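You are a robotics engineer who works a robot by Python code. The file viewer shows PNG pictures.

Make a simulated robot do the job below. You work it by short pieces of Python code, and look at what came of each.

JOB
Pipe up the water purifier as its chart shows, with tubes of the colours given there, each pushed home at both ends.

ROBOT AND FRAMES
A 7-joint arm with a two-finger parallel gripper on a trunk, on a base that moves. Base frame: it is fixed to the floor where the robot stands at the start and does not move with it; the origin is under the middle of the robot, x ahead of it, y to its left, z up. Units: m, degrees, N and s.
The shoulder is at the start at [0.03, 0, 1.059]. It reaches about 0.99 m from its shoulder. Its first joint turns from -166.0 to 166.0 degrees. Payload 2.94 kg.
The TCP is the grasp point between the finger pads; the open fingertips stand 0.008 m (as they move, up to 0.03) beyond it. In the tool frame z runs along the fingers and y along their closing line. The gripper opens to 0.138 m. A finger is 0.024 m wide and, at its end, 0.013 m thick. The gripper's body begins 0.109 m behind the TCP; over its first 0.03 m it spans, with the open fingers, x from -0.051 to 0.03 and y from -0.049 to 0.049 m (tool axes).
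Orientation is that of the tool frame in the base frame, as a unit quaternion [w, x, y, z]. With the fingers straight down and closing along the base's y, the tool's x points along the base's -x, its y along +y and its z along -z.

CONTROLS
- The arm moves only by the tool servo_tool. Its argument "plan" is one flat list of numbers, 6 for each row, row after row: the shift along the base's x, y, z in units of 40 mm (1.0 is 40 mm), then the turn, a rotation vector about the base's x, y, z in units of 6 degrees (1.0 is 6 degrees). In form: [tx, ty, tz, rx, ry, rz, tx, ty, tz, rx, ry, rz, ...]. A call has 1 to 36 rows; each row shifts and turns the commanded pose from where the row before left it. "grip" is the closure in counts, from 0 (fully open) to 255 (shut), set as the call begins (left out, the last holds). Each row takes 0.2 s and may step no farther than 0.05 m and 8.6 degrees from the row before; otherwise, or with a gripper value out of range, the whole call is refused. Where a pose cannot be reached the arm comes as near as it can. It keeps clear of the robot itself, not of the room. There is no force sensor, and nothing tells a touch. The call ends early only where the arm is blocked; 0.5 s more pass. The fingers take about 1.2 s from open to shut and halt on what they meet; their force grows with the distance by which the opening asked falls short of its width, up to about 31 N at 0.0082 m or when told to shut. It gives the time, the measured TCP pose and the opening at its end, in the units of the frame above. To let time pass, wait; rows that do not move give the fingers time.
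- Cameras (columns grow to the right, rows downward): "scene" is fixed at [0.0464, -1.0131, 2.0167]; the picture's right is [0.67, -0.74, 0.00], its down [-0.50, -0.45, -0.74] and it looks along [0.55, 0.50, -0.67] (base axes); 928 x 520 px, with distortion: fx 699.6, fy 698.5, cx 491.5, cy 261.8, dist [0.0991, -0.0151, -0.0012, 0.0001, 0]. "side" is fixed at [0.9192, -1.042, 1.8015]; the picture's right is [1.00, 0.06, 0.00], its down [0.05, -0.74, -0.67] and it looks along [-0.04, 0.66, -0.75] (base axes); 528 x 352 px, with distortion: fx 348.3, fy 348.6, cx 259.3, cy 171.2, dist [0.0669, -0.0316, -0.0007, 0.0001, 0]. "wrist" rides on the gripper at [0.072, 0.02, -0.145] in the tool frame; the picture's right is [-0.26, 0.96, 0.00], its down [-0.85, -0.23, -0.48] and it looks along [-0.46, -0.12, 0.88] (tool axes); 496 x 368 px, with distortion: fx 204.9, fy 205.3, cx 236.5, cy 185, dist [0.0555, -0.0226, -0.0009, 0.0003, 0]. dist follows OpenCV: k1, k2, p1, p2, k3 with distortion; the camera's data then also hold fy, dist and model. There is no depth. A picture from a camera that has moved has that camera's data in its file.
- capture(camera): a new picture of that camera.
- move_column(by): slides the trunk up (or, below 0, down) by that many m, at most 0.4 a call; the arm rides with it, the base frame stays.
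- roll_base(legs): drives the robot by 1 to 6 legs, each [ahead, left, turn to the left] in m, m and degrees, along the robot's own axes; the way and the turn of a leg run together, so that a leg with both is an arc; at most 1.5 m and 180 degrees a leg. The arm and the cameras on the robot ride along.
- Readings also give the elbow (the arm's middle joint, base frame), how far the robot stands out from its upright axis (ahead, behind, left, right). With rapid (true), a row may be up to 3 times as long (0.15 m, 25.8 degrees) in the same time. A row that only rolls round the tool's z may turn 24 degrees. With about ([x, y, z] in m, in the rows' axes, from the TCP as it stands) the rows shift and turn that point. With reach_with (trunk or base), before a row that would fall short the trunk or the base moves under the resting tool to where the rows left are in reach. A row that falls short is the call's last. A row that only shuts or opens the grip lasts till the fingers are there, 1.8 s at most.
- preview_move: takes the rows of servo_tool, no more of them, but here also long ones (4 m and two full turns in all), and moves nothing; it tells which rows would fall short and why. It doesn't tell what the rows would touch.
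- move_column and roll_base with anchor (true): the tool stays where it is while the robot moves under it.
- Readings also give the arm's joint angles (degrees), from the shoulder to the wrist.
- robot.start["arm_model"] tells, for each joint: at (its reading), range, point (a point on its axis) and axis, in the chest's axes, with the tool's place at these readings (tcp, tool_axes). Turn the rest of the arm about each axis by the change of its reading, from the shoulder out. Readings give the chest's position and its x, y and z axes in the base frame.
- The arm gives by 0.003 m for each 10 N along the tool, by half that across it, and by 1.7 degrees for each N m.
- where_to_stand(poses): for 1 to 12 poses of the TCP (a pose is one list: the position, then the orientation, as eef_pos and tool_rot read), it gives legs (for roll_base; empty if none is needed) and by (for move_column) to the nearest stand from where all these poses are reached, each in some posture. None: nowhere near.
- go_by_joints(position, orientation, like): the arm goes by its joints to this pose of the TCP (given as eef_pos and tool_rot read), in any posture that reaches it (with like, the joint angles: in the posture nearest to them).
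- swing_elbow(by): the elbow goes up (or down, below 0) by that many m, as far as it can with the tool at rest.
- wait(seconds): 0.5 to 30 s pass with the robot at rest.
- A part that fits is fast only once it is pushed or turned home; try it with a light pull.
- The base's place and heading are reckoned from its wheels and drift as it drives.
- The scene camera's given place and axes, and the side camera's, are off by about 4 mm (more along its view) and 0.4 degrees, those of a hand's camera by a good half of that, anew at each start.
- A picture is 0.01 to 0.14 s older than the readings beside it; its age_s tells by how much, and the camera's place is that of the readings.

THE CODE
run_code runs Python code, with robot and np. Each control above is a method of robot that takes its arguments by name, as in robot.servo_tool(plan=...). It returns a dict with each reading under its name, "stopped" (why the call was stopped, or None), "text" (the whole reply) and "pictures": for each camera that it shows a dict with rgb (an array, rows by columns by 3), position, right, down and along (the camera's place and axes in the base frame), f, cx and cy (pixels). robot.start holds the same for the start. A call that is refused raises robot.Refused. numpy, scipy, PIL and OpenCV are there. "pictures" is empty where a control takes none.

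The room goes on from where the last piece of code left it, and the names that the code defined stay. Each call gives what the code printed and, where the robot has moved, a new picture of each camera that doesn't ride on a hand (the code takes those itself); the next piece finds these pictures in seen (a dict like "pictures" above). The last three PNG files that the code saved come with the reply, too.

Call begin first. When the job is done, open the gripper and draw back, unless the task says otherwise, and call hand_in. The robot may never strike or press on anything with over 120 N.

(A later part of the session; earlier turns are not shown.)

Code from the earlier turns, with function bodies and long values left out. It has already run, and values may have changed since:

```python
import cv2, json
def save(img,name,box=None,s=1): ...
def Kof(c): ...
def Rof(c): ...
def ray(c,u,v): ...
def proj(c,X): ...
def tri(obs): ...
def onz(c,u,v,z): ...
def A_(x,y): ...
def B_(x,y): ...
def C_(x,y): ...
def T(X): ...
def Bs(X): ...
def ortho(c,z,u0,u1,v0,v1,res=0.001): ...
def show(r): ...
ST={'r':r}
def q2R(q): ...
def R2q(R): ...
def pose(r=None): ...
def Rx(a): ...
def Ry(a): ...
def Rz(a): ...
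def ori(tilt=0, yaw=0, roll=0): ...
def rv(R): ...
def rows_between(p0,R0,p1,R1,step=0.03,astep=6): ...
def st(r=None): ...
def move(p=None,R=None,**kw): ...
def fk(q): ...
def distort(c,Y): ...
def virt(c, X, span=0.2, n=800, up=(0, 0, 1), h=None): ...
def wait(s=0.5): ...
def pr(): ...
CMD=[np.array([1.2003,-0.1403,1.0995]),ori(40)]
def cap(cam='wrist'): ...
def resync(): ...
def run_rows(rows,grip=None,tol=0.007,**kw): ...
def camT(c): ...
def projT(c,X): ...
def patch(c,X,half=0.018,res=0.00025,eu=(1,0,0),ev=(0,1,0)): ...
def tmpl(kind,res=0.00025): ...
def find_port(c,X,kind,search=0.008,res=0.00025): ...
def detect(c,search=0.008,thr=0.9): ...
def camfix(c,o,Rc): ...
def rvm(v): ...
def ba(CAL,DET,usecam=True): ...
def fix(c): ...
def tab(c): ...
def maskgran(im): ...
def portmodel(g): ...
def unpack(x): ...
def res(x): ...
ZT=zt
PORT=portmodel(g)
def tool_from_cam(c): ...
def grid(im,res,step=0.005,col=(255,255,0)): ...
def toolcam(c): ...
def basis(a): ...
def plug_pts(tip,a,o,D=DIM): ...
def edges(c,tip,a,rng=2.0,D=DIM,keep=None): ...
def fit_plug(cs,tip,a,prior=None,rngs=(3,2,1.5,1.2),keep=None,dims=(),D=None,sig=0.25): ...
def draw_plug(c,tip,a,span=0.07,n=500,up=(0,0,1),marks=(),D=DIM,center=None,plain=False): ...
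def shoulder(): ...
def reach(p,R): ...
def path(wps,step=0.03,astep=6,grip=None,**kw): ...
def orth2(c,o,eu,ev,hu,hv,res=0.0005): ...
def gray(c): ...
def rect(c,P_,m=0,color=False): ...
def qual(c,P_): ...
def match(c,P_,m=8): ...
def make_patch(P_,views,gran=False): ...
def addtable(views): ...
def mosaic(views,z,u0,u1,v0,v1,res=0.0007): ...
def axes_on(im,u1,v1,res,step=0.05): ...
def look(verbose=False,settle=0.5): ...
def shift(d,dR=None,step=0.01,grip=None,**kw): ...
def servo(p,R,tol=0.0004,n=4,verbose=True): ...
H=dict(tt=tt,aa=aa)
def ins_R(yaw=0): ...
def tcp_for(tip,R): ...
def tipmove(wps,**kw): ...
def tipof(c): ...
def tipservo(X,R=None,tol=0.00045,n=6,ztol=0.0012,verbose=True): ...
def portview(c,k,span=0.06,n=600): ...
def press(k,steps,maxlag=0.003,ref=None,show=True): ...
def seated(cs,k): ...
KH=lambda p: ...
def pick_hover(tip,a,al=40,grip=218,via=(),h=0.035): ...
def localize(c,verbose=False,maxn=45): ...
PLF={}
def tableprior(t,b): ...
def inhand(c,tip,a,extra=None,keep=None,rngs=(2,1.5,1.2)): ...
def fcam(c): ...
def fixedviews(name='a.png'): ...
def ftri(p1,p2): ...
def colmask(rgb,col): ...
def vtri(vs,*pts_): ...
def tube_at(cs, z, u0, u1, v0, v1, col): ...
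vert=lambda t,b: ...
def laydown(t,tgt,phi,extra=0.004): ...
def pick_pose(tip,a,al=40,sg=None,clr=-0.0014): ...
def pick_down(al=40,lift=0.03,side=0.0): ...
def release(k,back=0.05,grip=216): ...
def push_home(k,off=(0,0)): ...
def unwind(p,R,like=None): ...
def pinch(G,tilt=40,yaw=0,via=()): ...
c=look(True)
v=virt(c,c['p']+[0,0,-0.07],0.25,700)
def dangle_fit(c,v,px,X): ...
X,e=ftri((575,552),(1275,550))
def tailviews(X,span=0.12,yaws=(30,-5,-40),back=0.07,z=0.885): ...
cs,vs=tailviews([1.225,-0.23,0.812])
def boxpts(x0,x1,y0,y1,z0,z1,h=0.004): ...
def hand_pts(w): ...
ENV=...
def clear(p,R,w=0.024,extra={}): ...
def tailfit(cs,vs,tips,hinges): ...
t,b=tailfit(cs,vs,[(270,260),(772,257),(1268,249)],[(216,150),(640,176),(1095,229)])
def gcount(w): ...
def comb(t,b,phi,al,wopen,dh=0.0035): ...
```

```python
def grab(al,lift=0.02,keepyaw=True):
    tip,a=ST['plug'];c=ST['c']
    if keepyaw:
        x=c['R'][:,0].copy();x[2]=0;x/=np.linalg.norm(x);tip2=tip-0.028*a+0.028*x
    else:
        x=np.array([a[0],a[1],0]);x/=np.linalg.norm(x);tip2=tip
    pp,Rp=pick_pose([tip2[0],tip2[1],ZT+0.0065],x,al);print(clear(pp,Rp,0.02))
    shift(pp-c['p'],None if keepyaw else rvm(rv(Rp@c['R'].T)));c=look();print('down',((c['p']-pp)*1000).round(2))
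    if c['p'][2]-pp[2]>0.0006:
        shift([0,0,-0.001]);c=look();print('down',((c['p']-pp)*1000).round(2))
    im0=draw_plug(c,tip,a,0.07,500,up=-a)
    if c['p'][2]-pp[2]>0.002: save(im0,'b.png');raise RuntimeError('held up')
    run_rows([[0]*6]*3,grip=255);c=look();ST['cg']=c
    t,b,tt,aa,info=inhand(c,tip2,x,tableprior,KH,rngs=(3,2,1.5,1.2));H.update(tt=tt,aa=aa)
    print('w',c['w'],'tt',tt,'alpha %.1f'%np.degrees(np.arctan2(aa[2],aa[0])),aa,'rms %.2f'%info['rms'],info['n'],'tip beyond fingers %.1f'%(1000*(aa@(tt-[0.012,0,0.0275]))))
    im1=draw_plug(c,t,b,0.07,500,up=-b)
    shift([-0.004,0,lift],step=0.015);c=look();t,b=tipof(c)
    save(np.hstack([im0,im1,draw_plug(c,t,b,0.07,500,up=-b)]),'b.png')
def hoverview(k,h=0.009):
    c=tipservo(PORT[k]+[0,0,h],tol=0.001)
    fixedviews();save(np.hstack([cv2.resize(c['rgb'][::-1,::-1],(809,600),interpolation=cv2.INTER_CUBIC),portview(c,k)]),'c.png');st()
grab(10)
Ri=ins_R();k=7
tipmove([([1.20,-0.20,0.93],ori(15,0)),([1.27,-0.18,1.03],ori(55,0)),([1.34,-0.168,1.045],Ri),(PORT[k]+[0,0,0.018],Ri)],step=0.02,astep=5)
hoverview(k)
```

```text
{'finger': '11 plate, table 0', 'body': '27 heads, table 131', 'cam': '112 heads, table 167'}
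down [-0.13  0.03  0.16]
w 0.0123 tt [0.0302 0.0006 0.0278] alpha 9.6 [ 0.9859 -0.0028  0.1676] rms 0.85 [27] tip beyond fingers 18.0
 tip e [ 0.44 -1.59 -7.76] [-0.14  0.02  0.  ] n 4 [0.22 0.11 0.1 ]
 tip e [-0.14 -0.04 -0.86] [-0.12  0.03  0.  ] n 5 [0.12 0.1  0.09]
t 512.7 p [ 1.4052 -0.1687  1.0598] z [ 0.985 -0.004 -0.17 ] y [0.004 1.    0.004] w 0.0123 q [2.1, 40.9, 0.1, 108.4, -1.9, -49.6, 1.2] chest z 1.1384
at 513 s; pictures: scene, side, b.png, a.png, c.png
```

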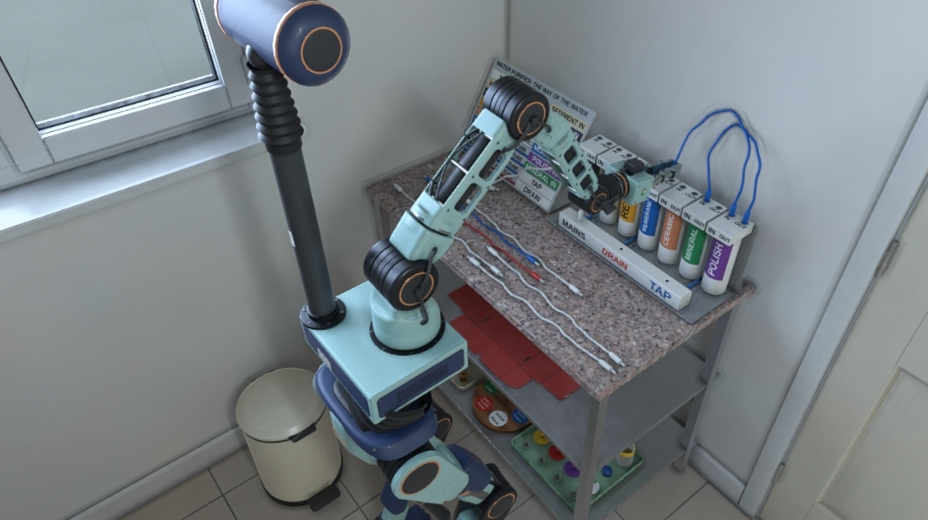

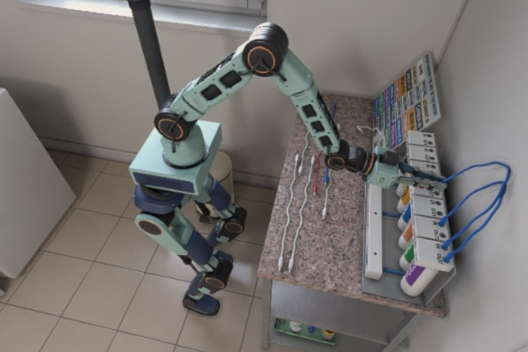

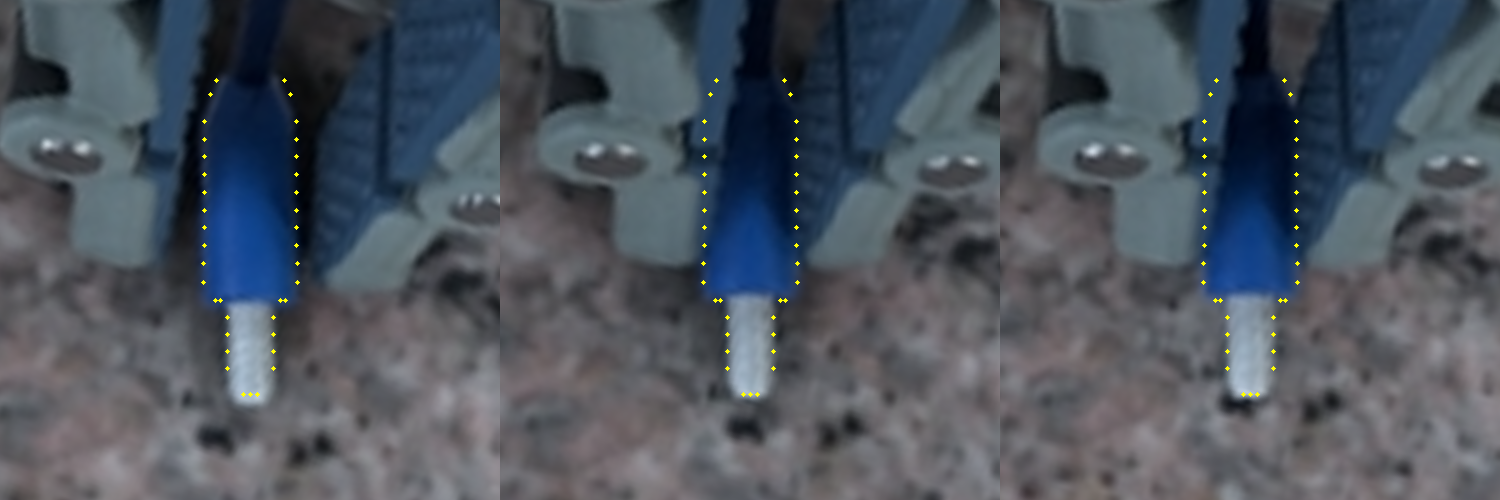

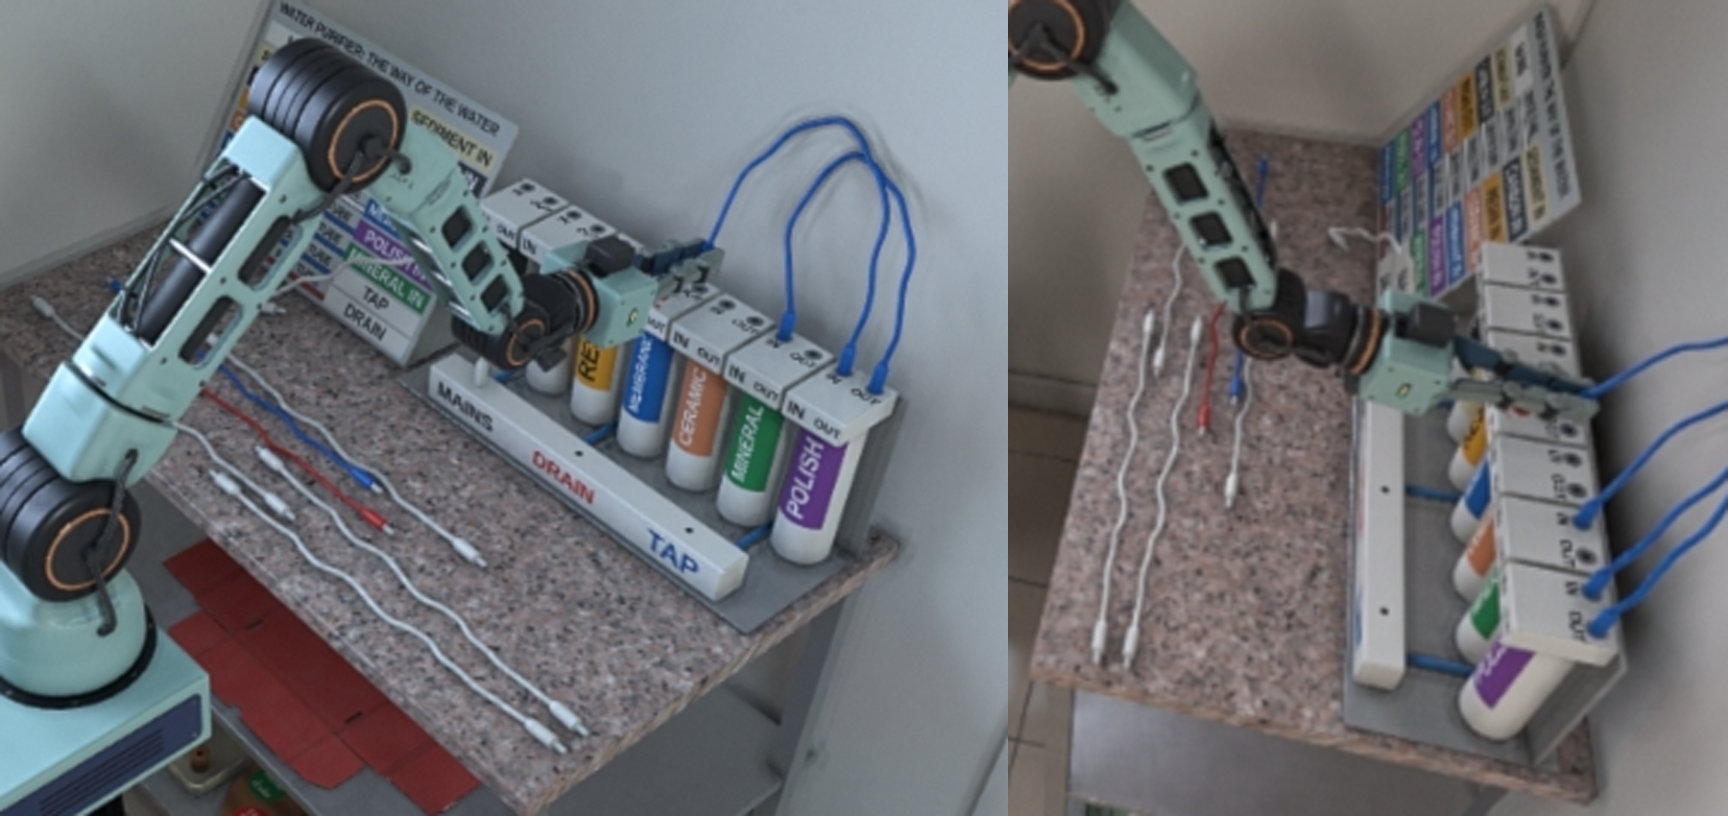

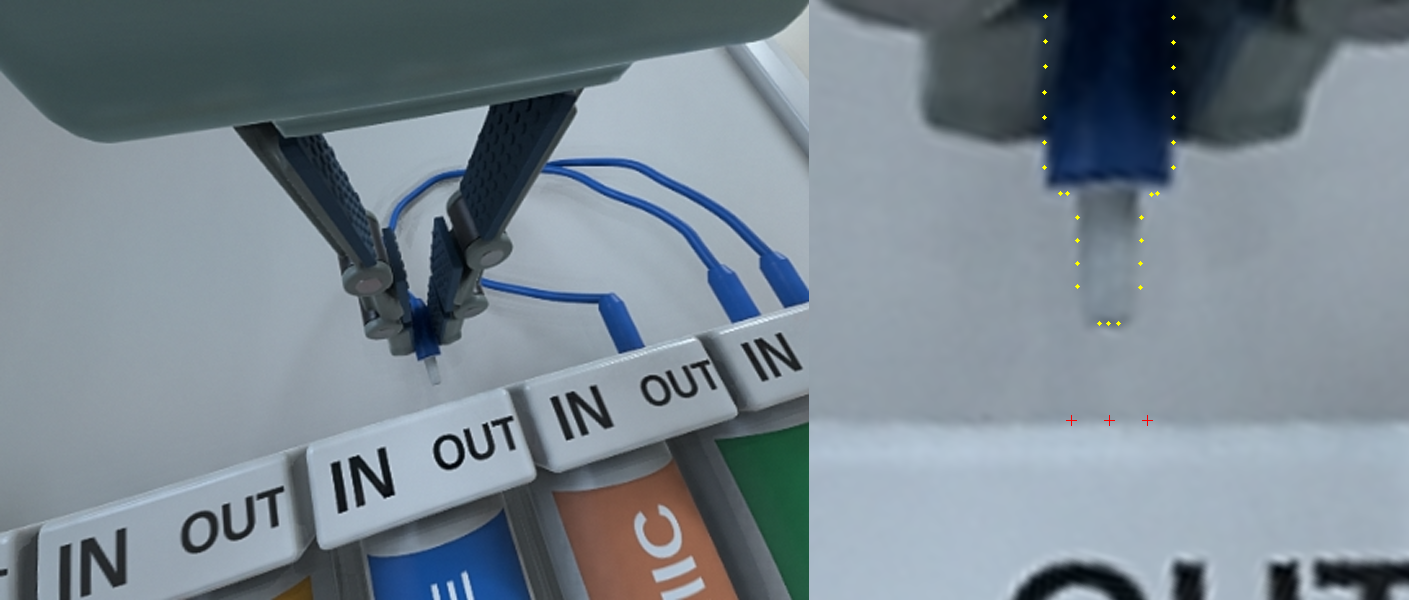

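```python
ok=push_home(7)
if ok:
    release(7);st()
    for k_ in (10,12,13): seated([ST['c']],k_)
```

```text
start [0.42 0.37 2.81] n 6 [0.09 0.1  0.09]
 depth/lag: -1.2/0.4(0.3,0.4;6) 0.7/0.5(0.3,0.4;6) 2.1/1.1(-0.8,-0.1;7) 3.5/1.7(-0.8,-0.1;6) 6.0/1.2(-0.8,-0.1;7) 6.9/2.3(-0.8,-0.2;7) 7.3/3.9(-0.8,-0.2;7) 8.0/5.2(-0.9,-0.2;7) 8.6/6.6(-0.8,-0.1;7) 9.3/7.9(-0.8,-0.1;7) 9.8/9.4(-0.8,-0.2;7) 13.7/7.5(-0.7,-0.2;5) 13.6/9.6(-0.6,-0.2;6) 13.7/-0.1(-0.8,-0.1;6) 13.5/-1.7(-0.7,-0.2;7) 13.6/4.9(-0.7,-0.1;7) 13.6/9.3(-0.6,-0.1;6) 13.6/0.8(-0.8,-0.2;7)
home 13.61, under the pull 13.55, at last 13.58, w 0.0123
fix n 11 shift [ 1.72 -0.05  1.6 ] [-0.   -0.01  0.03] rms 0.74 sd [0.1  0.17 0.14]
seat 7 [  0.06   0.01 -14.21] [-0.4  0.4] 0.22
t 540.5 p [ 1.3489 -0.1695  1.0744] z [ 0.887  0.004 -0.462] y [-0.003  1.     0.003] w 0.0213 q [3.3, 26.5, 1.1, 113.6, -4.8, -22.6, 3.2] chest z 1.1408 
seat 10 [ -0.01  -0.12 -14.06] [-0.2  0.3] 0.23
seat 12 [  0.04  -0.07 -14.23] [-0.3  0.5] 0.21
seat 13 [  0.06  -0.02 -14.02] [0.1 0.6] 0.21
at 540 s; pictures: scene, side, c.png, b.png
```

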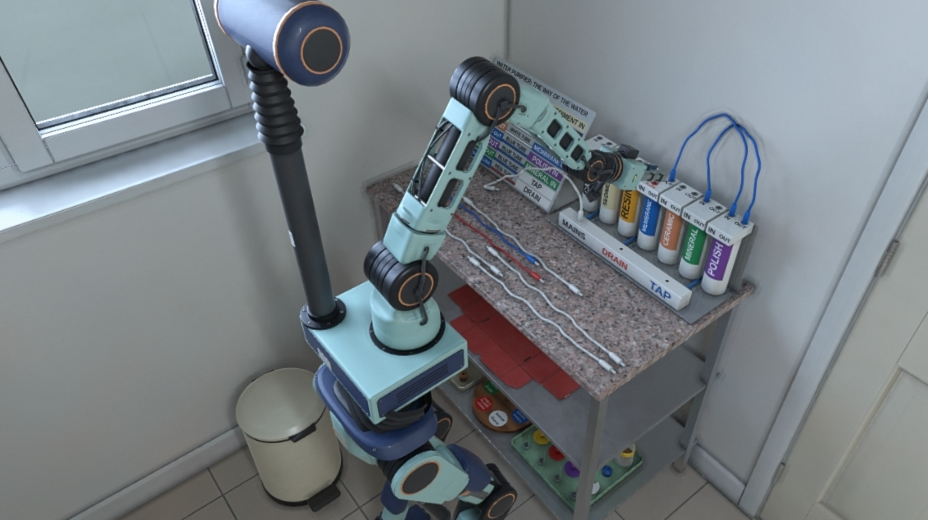

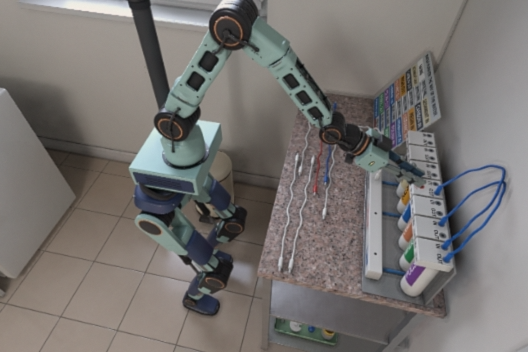

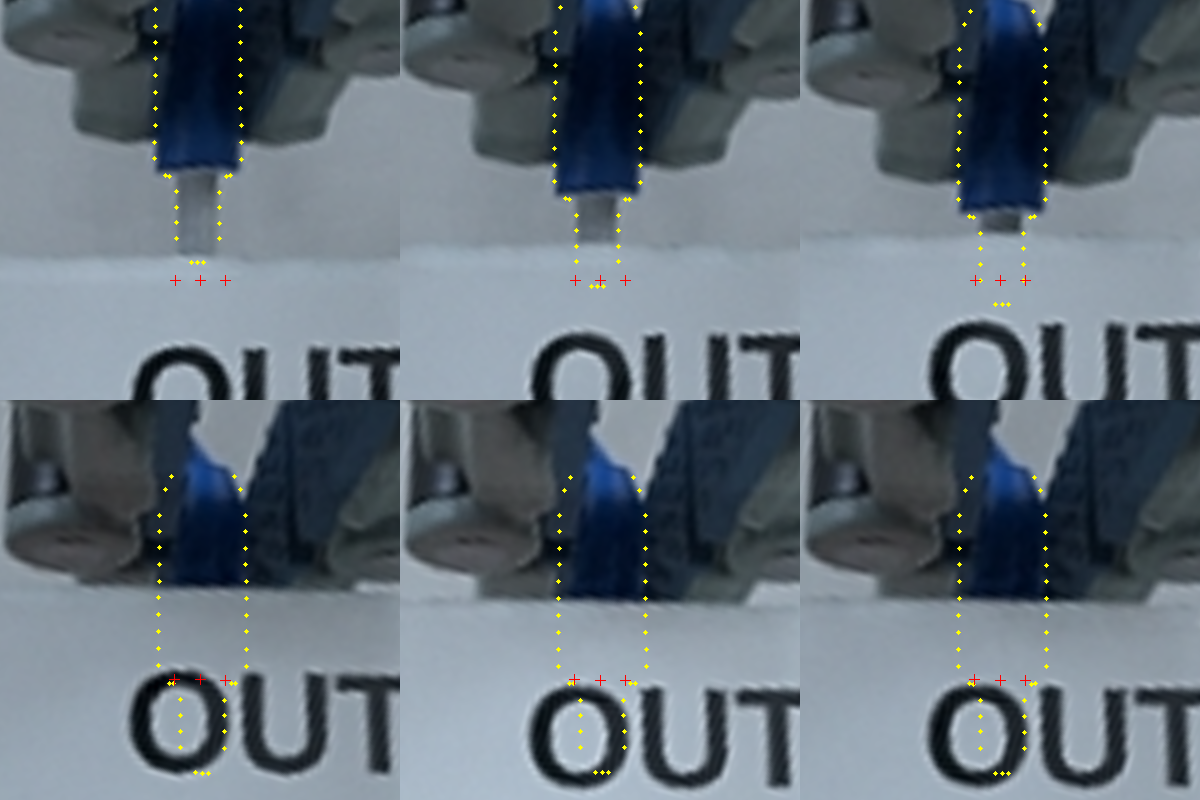

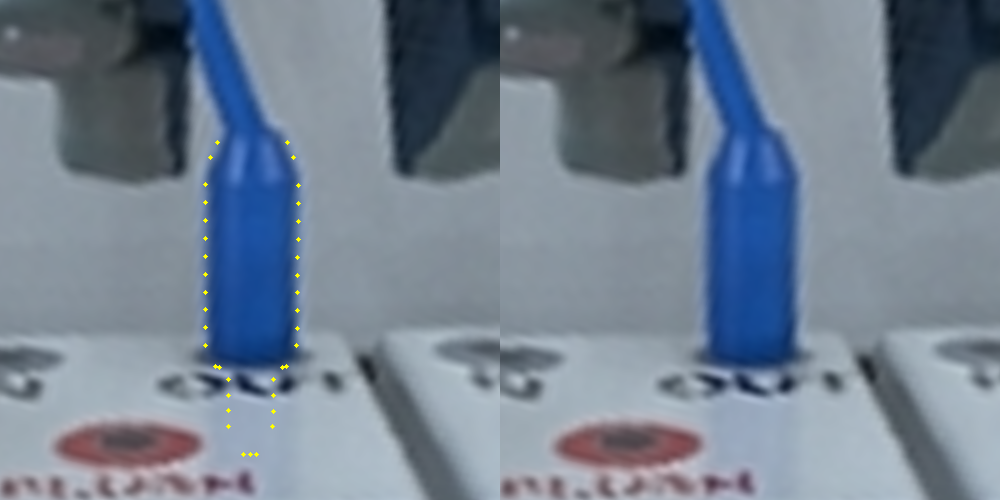

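```python
t,b=PLF['w3R']
c=pick_hover(t,b,40,via=[([1.24,-0.17,1.08],ori(45,0)),([1.15,-0.15,0.98],ori(5,40))]);st()
pick_down(40)
Ri=ins_R();Rl=Rx(-25)@Ri
tipmove([([1.15,-0.22,0.93],None),([1.15,-0.28,1.03],ori(15,60)),([1.12,-0.29,1.13],Rl)],step=0.02,astep=4);wait(3);st()
fixedviews();
```

```text
fix n 47 shift [-0.13 -0.23 -0.24] [-0.03 -0.01 -0.13] rms 0.73 sd [0.13 0.14 0.06]
plug [ 1.1412 -0.1816  0.8086] [-0.0324 -0.9994  0.0072] rms 0.61 [39]
t 546.6 p [ 1.1415 -0.1379  0.8641] z [-0.019 -0.64  -0.768] y [-1.     0.028  0.002] w 0.0205 q [-5.3, 51.6, 21.5, 97.5, -57.6, 69.6, -26.7] chest z 1.1406 
moved [-0. -0. -0.] rms 0.63
down [-0.12 -0.45  0.84]
down [-0.14 -0.47 -0.  ]
w 0.0136 tt [0.0194 0.0006 0.0437] alpha 39.8 [0.7686 0.0047 0.6398] rms 0.63 [27] tip beyond fingers 16.0
t 569.1 p [ 1.0988 -0.2696  1.1684] z [ 0.769 -0.274 -0.578] y [ 0.002  0.905 -0.426] w 0.0136 q [-17.1, -20.8, -22.8, 142.6, -85.7, 17.3, 56.5] chest z 1.141
at 570 s; pictures: scene, side, b.png, a.png
```

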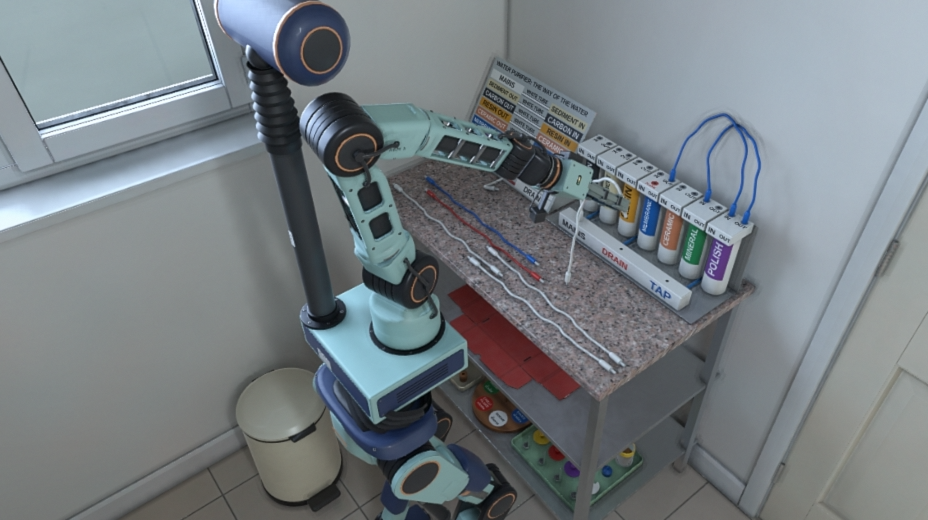

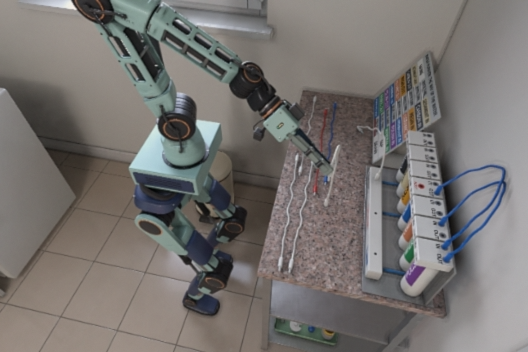

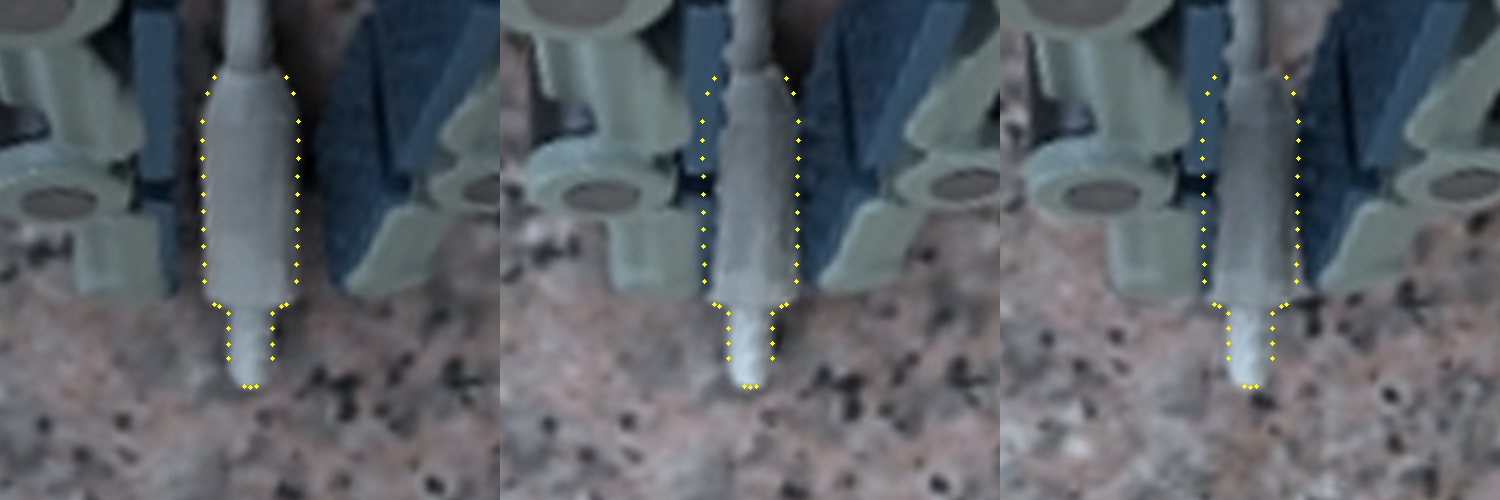

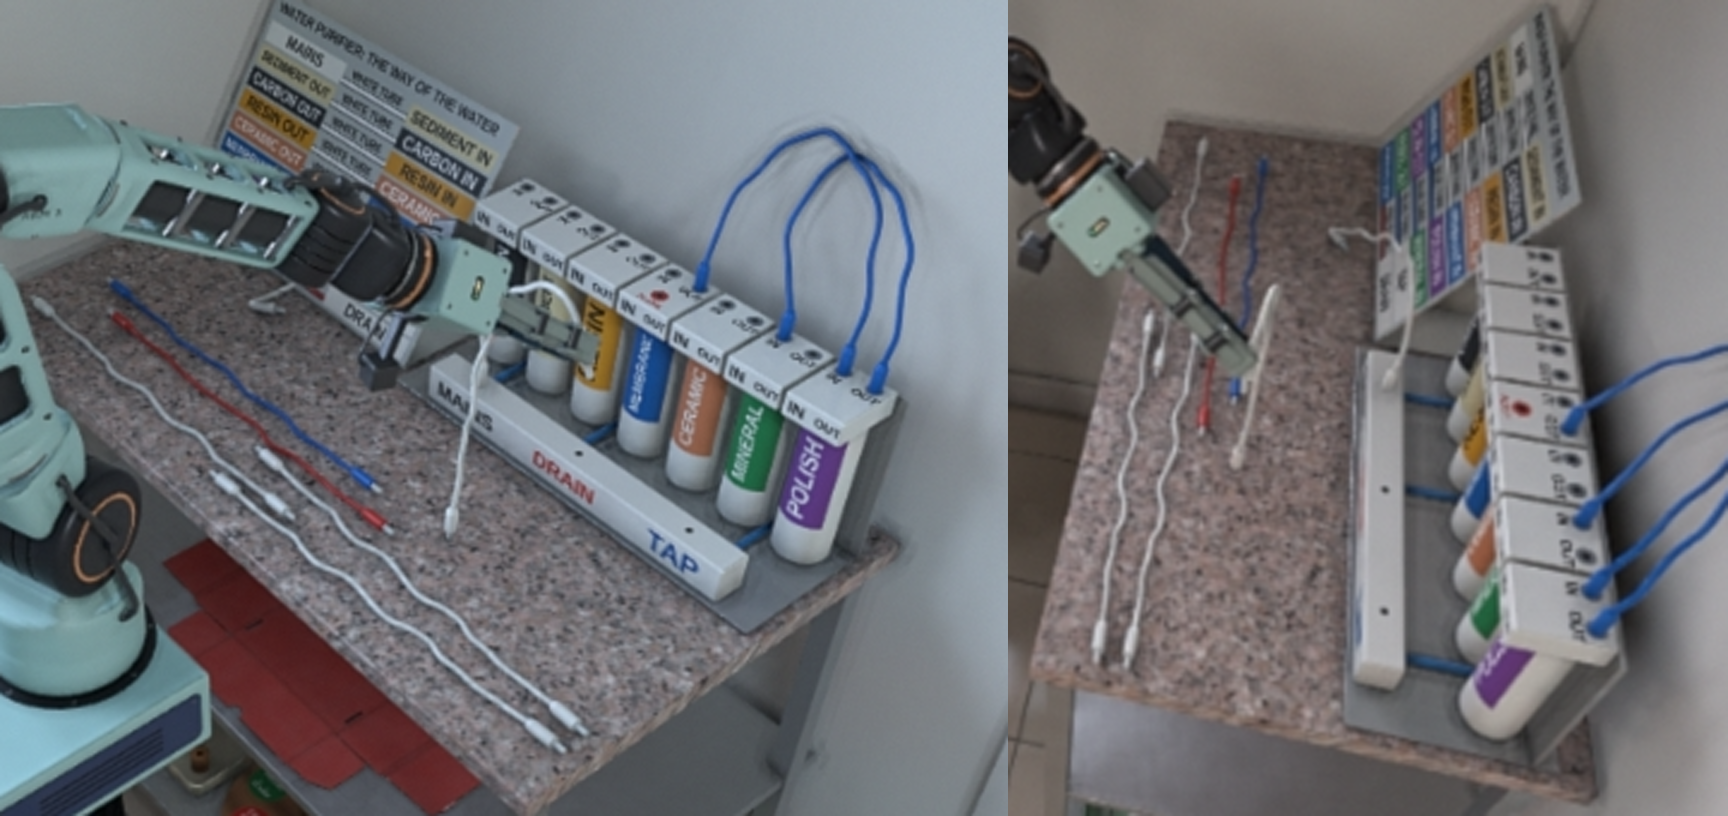

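```python
print(ftri((451,518),(1238,455)))
k=9
tipmove([([1.135,-0.30,1.11],Rl),([1.21,-0.30,1.06],Rl),([1.28,-0.29,1.03],Rx(-15)@Ri)],step=0.012,astep=3);st()
fixedviews('b.png')
tipmove([([1.35,-0.26,1.03],Ri),(PORT[k]+[0,0,0.012],Ri)],step=0.015,astep=3)
hoverview(k,0.008)
```

```text
(array([ 1.1416, -0.1271,  0.8347]), [0.0007, 0.0007])
t 577.6 p [ 1.2576 -0.2792  1.0705] z [ 0.773 -0.164 -0.613] y [-0.     0.966 -0.259] w 0.0136 q [21.8, 16.1, 10.9, 122.5, -164.5, 10.8, 143.8] chest z 1.1411 
 tip e [ 0.35 -0.63 -3.62] [-0.1  0.2  0. ] n 19 [0.08 0.14 0.11]
 tip e [ 0.81  0.12 -0.4 ] [-0.08  0.16  0.  ] n 20 [0.08 0.14 0.12]
t 584.7 p [ 1.4057 -0.2396  1.0674] z [ 0.77   0.    -0.638] y [-0.002  1.    -0.002] w 0.0136 q [13.5, 34.4, 5.7, 91.4, -135.8, -6.2, 127.9] chest z 1.141
at 586 s; pictures: scene, side, b.png, a.png, c.png
```

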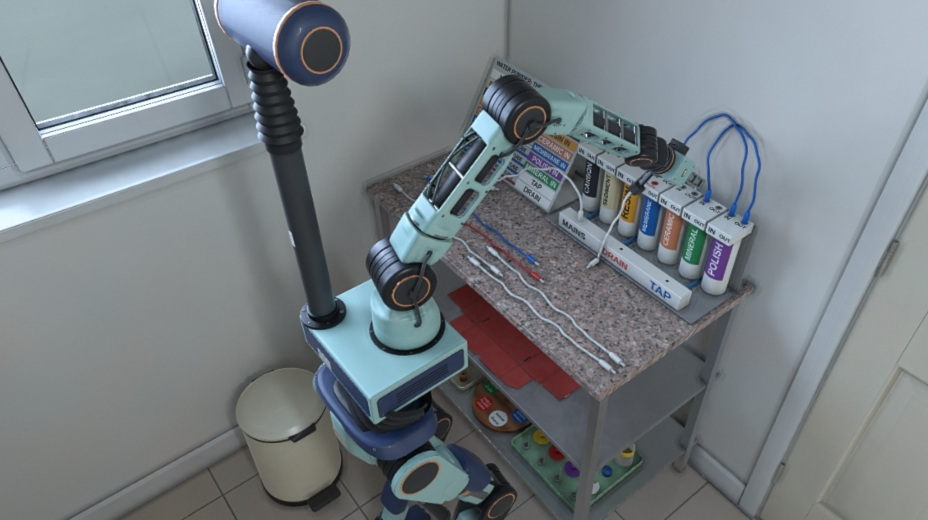

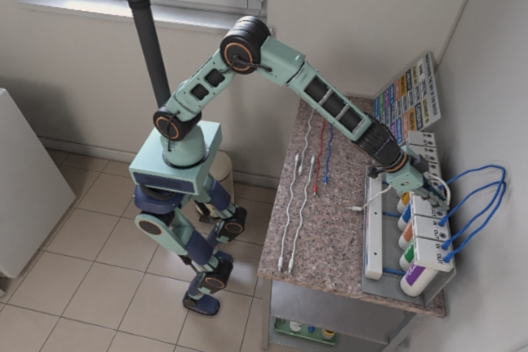

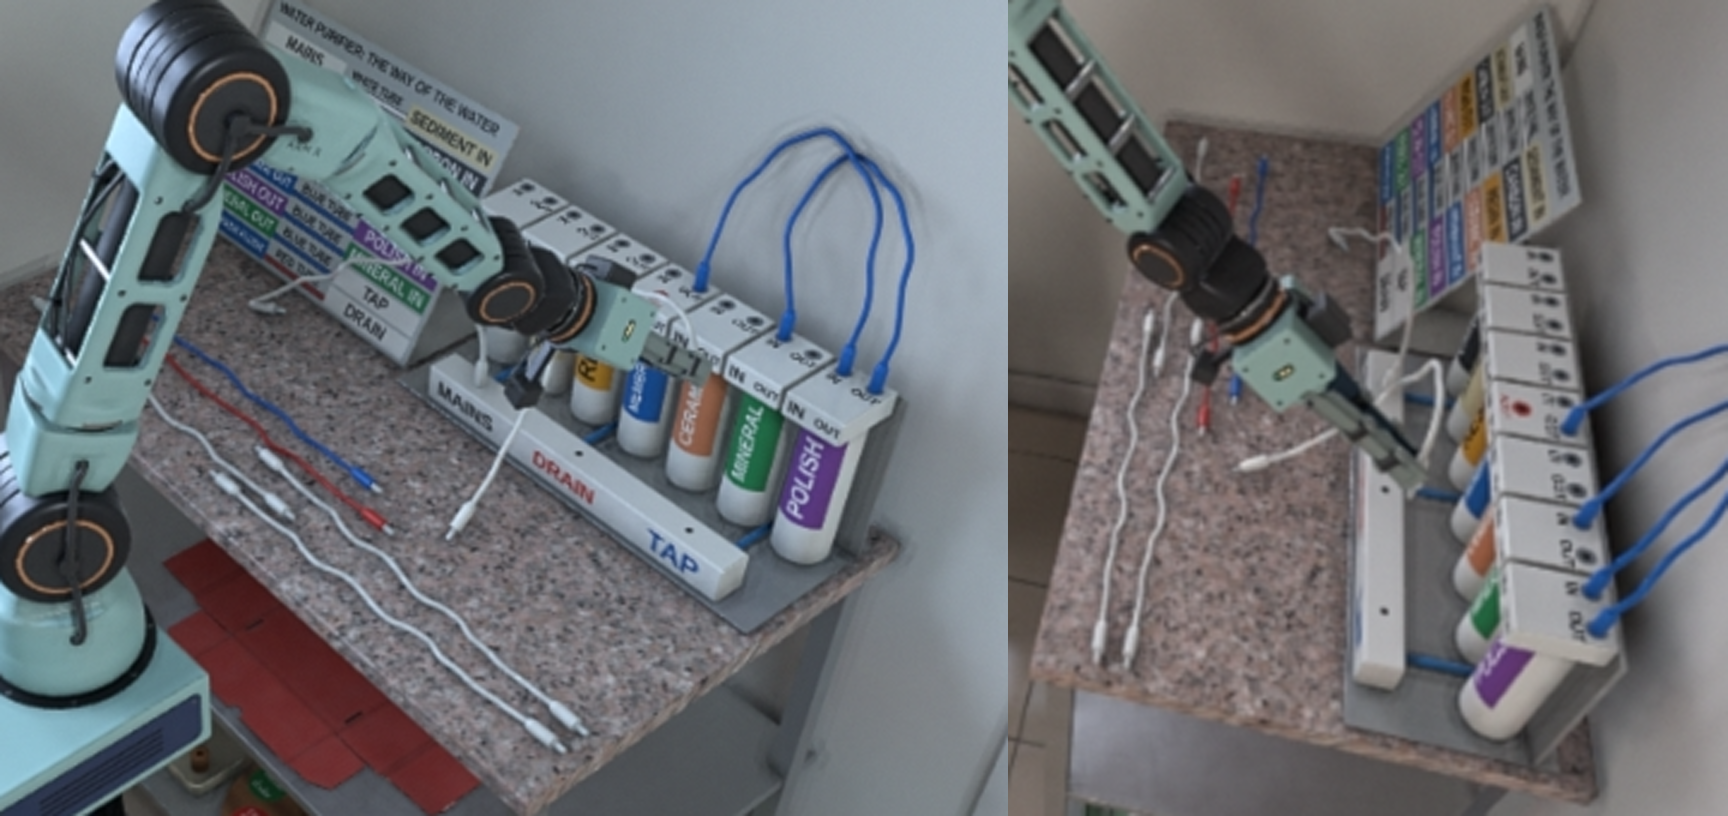

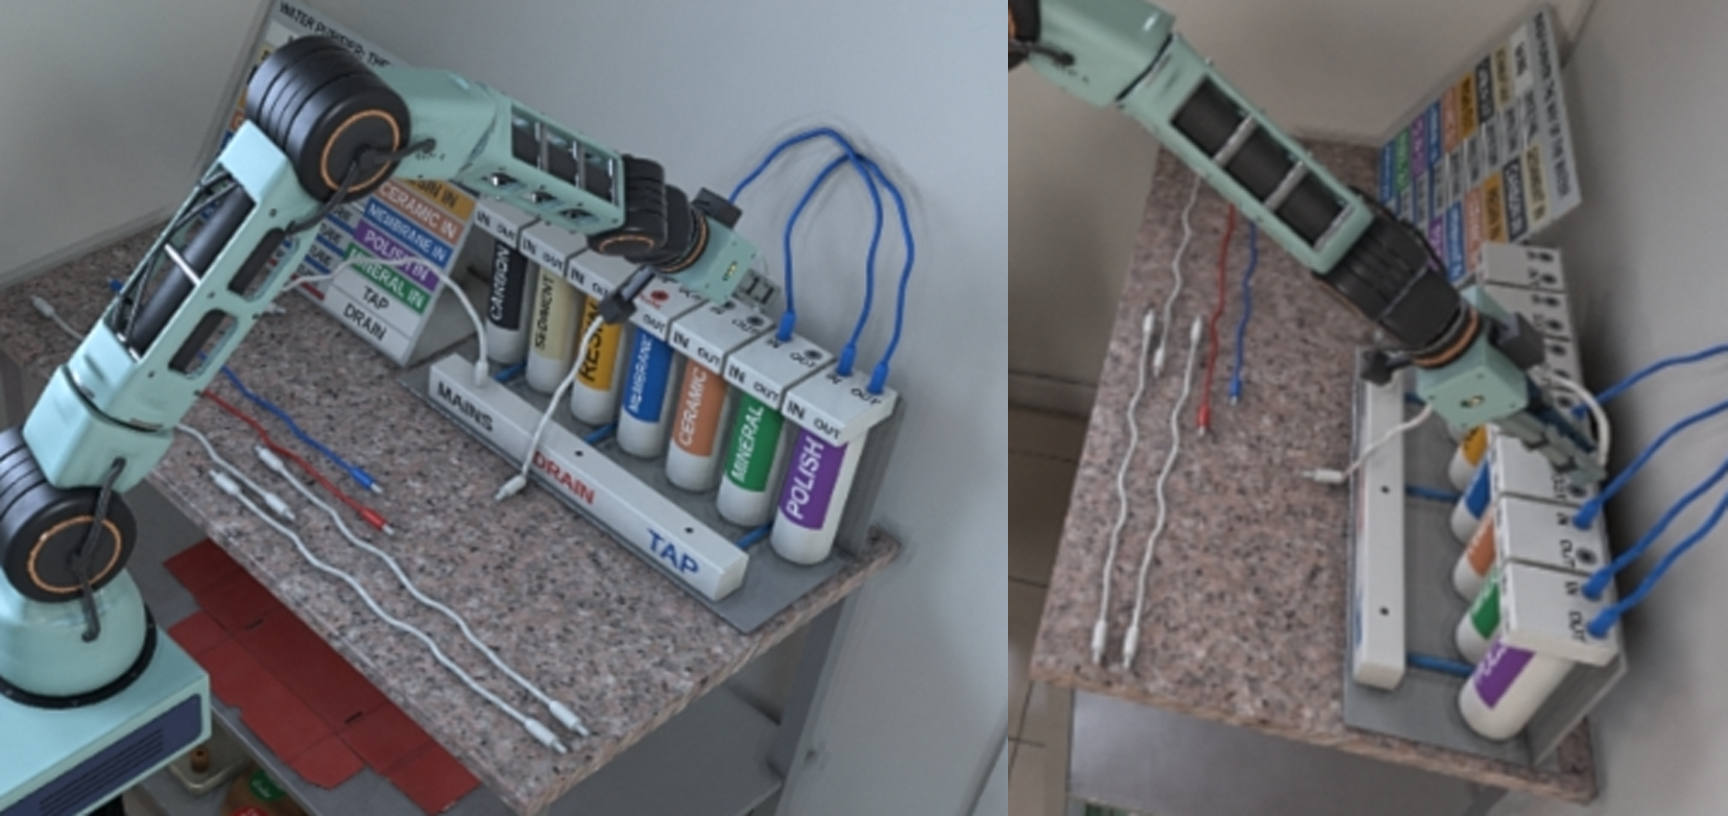

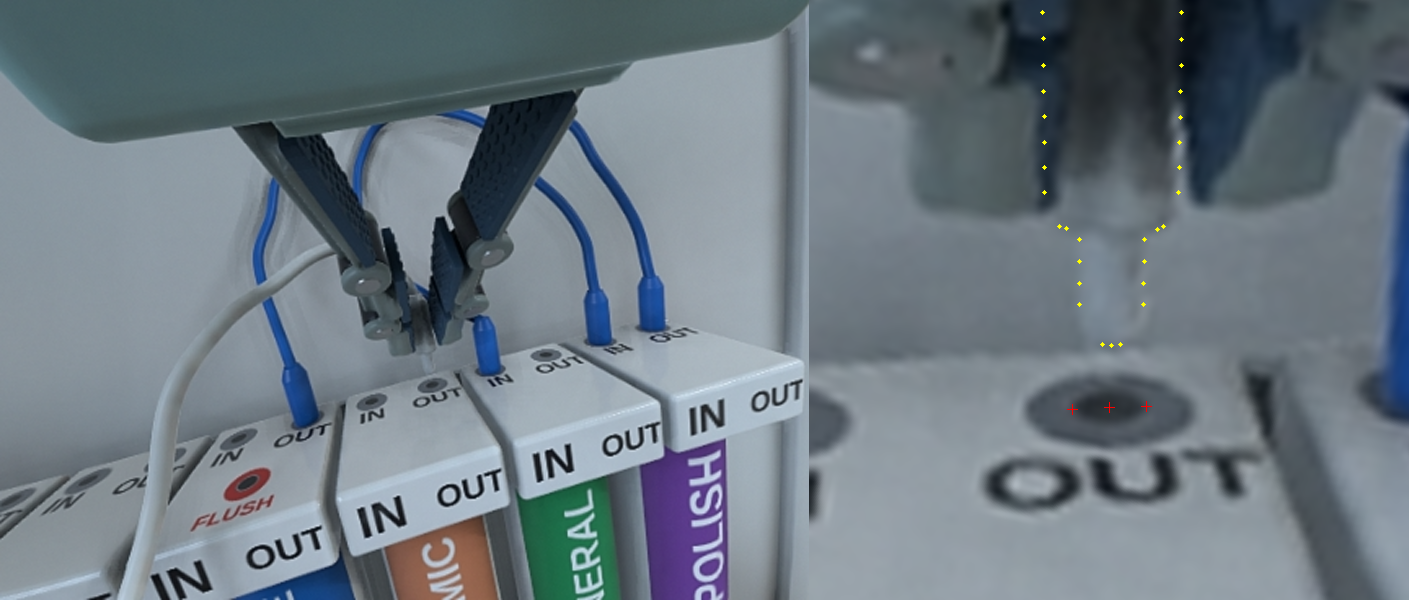

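```python
ok=push_home(9)
if ok:
    release(9);st()
    path([([1.25,-0.26,1.12],None),([1.15,-0.24,1.13],ori(40,0))],step=0.025);st()
    unwind([1.10,-0.18,1.10],ori(15,0))
    import shutil;shutil.copy('b.png','a.png')
    cs,vs=tailviews([1.24,-0.105,0.812])
```

```text
start [-0.53 -0.3   3.15] n 19 [0.08 0.12 0.11]
 depth/lag: -1.1/-0.1(-0.2,-0.5;11) 0.9/-0.0(-0.3,-0.5;18) 2.3/0.5(-0.3,0.0;18) 3.6/1.3(-0.3,0.0;19) 6.2/0.7(-0.3,-0.0;17) 6.9/1.9(-0.3,0.0;17) 7.6/3.3(-0.3,-0.0;7) 8.2/4.6(-0.2,-0.0;7) 8.6/6.2(-0.3,-0.0;17) 9.1/7.7(-0.2,-0.0;16) 9.5/9.4(-0.1,-0.1;16) 13.5/7.4(-0.2,-0.1;15) 13.5/9.4(-0.1,-0.1;15) 13.5/-0.1(-0.4,-0.1;15) 13.5/-1.9(-0.4,-0.1;15) 13.5/5.0(-0.2,-0.1;13) 13.5/9.2(-0.0,-0.1;16) 13.5/0.8(-0.1,-0.1;15)
home 13.45, under the pull 13.51, at last 13.51, w 0.0136
fix n 24 shift [-0.06 -0.25  0.21] [-0.02 -0.01 -0.01] rms 0.47 sd [0.09 0.13 0.14]
seat 9 [ -0.12  -0.01 -14.83] [0.4 0.3] 0.44
t 622.6 p [ 1.3682 -0.2373  1.0771] z [ 0.771  0.001 -0.636] y [-0.004  1.    -0.003] w 0.0214 q [19.2, 28.9, 12.0, 99.6, -131.0, -3.4, 121.2] chest z 1.1381 
t 625.3 p [ 1.1481 -0.238   1.1285] z [ 0.646 -0.001 -0.763] y [0.004 1.    0.001] w 0.0214 q [53.9, -5.8, 36.1, 128.0, -140.5, -22.0, 131.5] chest z 1.138 
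t 629.5 p [ 1.1006 -0.18    1.1003] z [ 0.261 -0.005 -0.965] y [ 0.004  1.    -0.004] w 0.0214 q [40.4, 0.9, 36.5, 117.6, 0.3, 46.5, -3.6] chest z 1.138
at 636 s; pictures: scene, side, c.png, a.png, b.png
```

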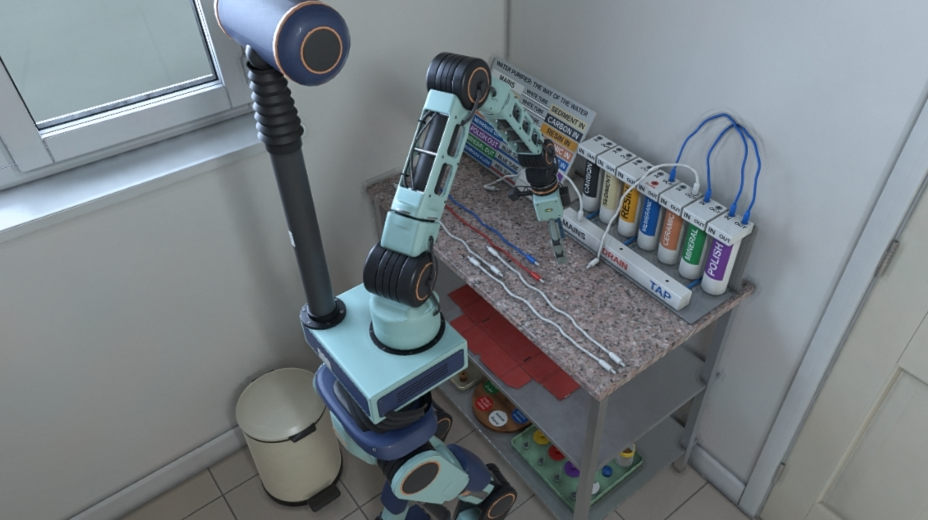

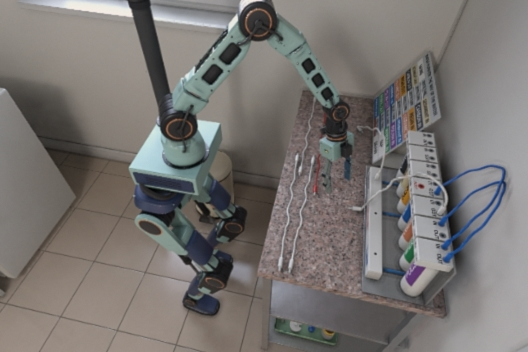

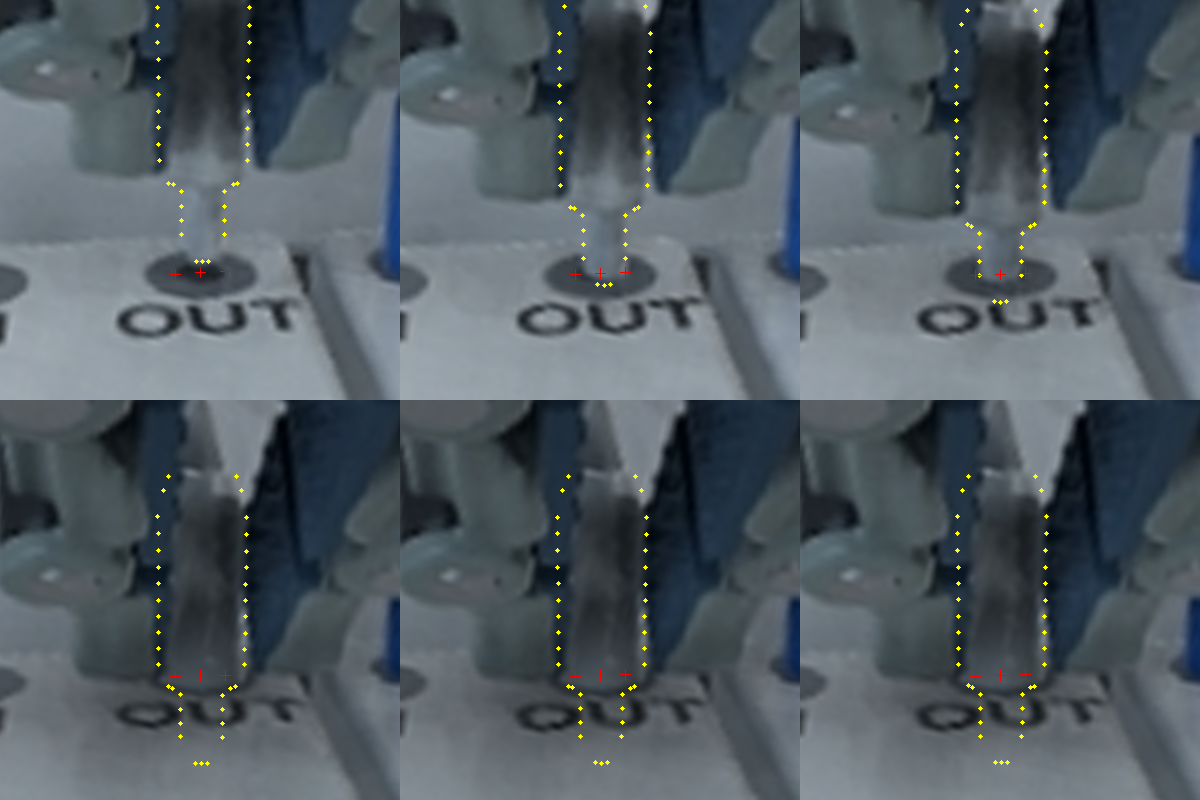

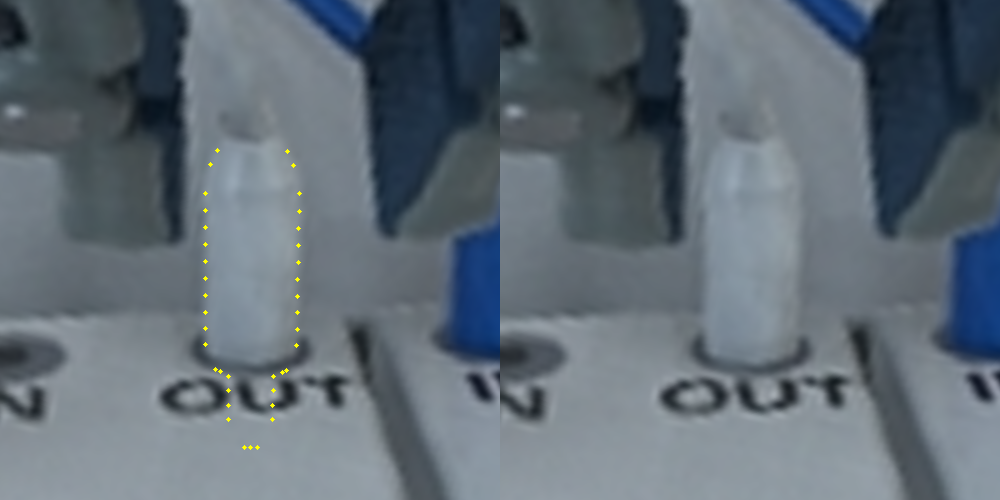

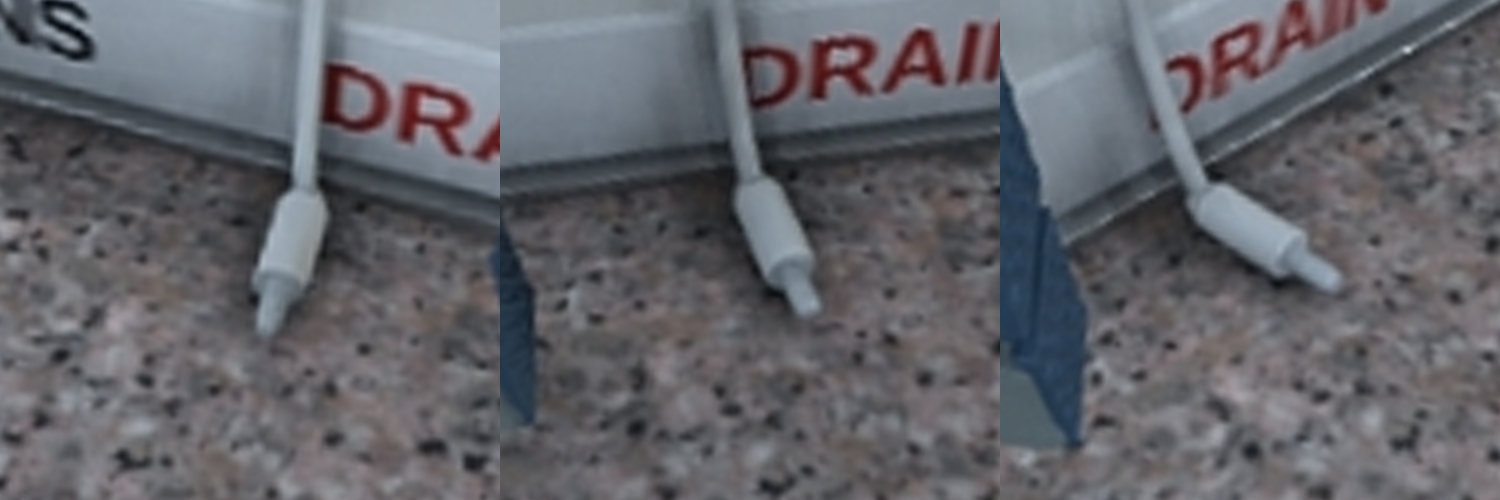

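```python
t,b=tailfit(cs,vs,[(266,328),(810,310),(1337,286)],[(305,195),(752,186),(1200,197)])
for al in (10,12,15): print(al,clear(*pick_pose([t[0],t[1],ZT+0.0065],[b[0],b[1],0],al)))
```

```text
0.001 0.0005 [ 1.222  -0.1156  0.8081] [-0.993  -0.1173  0.0154] rms 0.61 [0.13 0.1  0.21] h 6.3 hinge [ 1.2682 -0.1102  0.8074] phi 187
10 {'finger': '4 plate, table 0', 'body': '21 heads, table 131', 'cam': '105 heads, table 167'}
12 {'finger': '4 block, table 0', 'body': '14 heads, table 129', 'cam': '98 heads, table 167'}
15 {'finger': '2 block, table 0', 'body': '4 heads, table 126', 'cam': '86 heads, table 167'}
at 636 s; pictures: c.png
```

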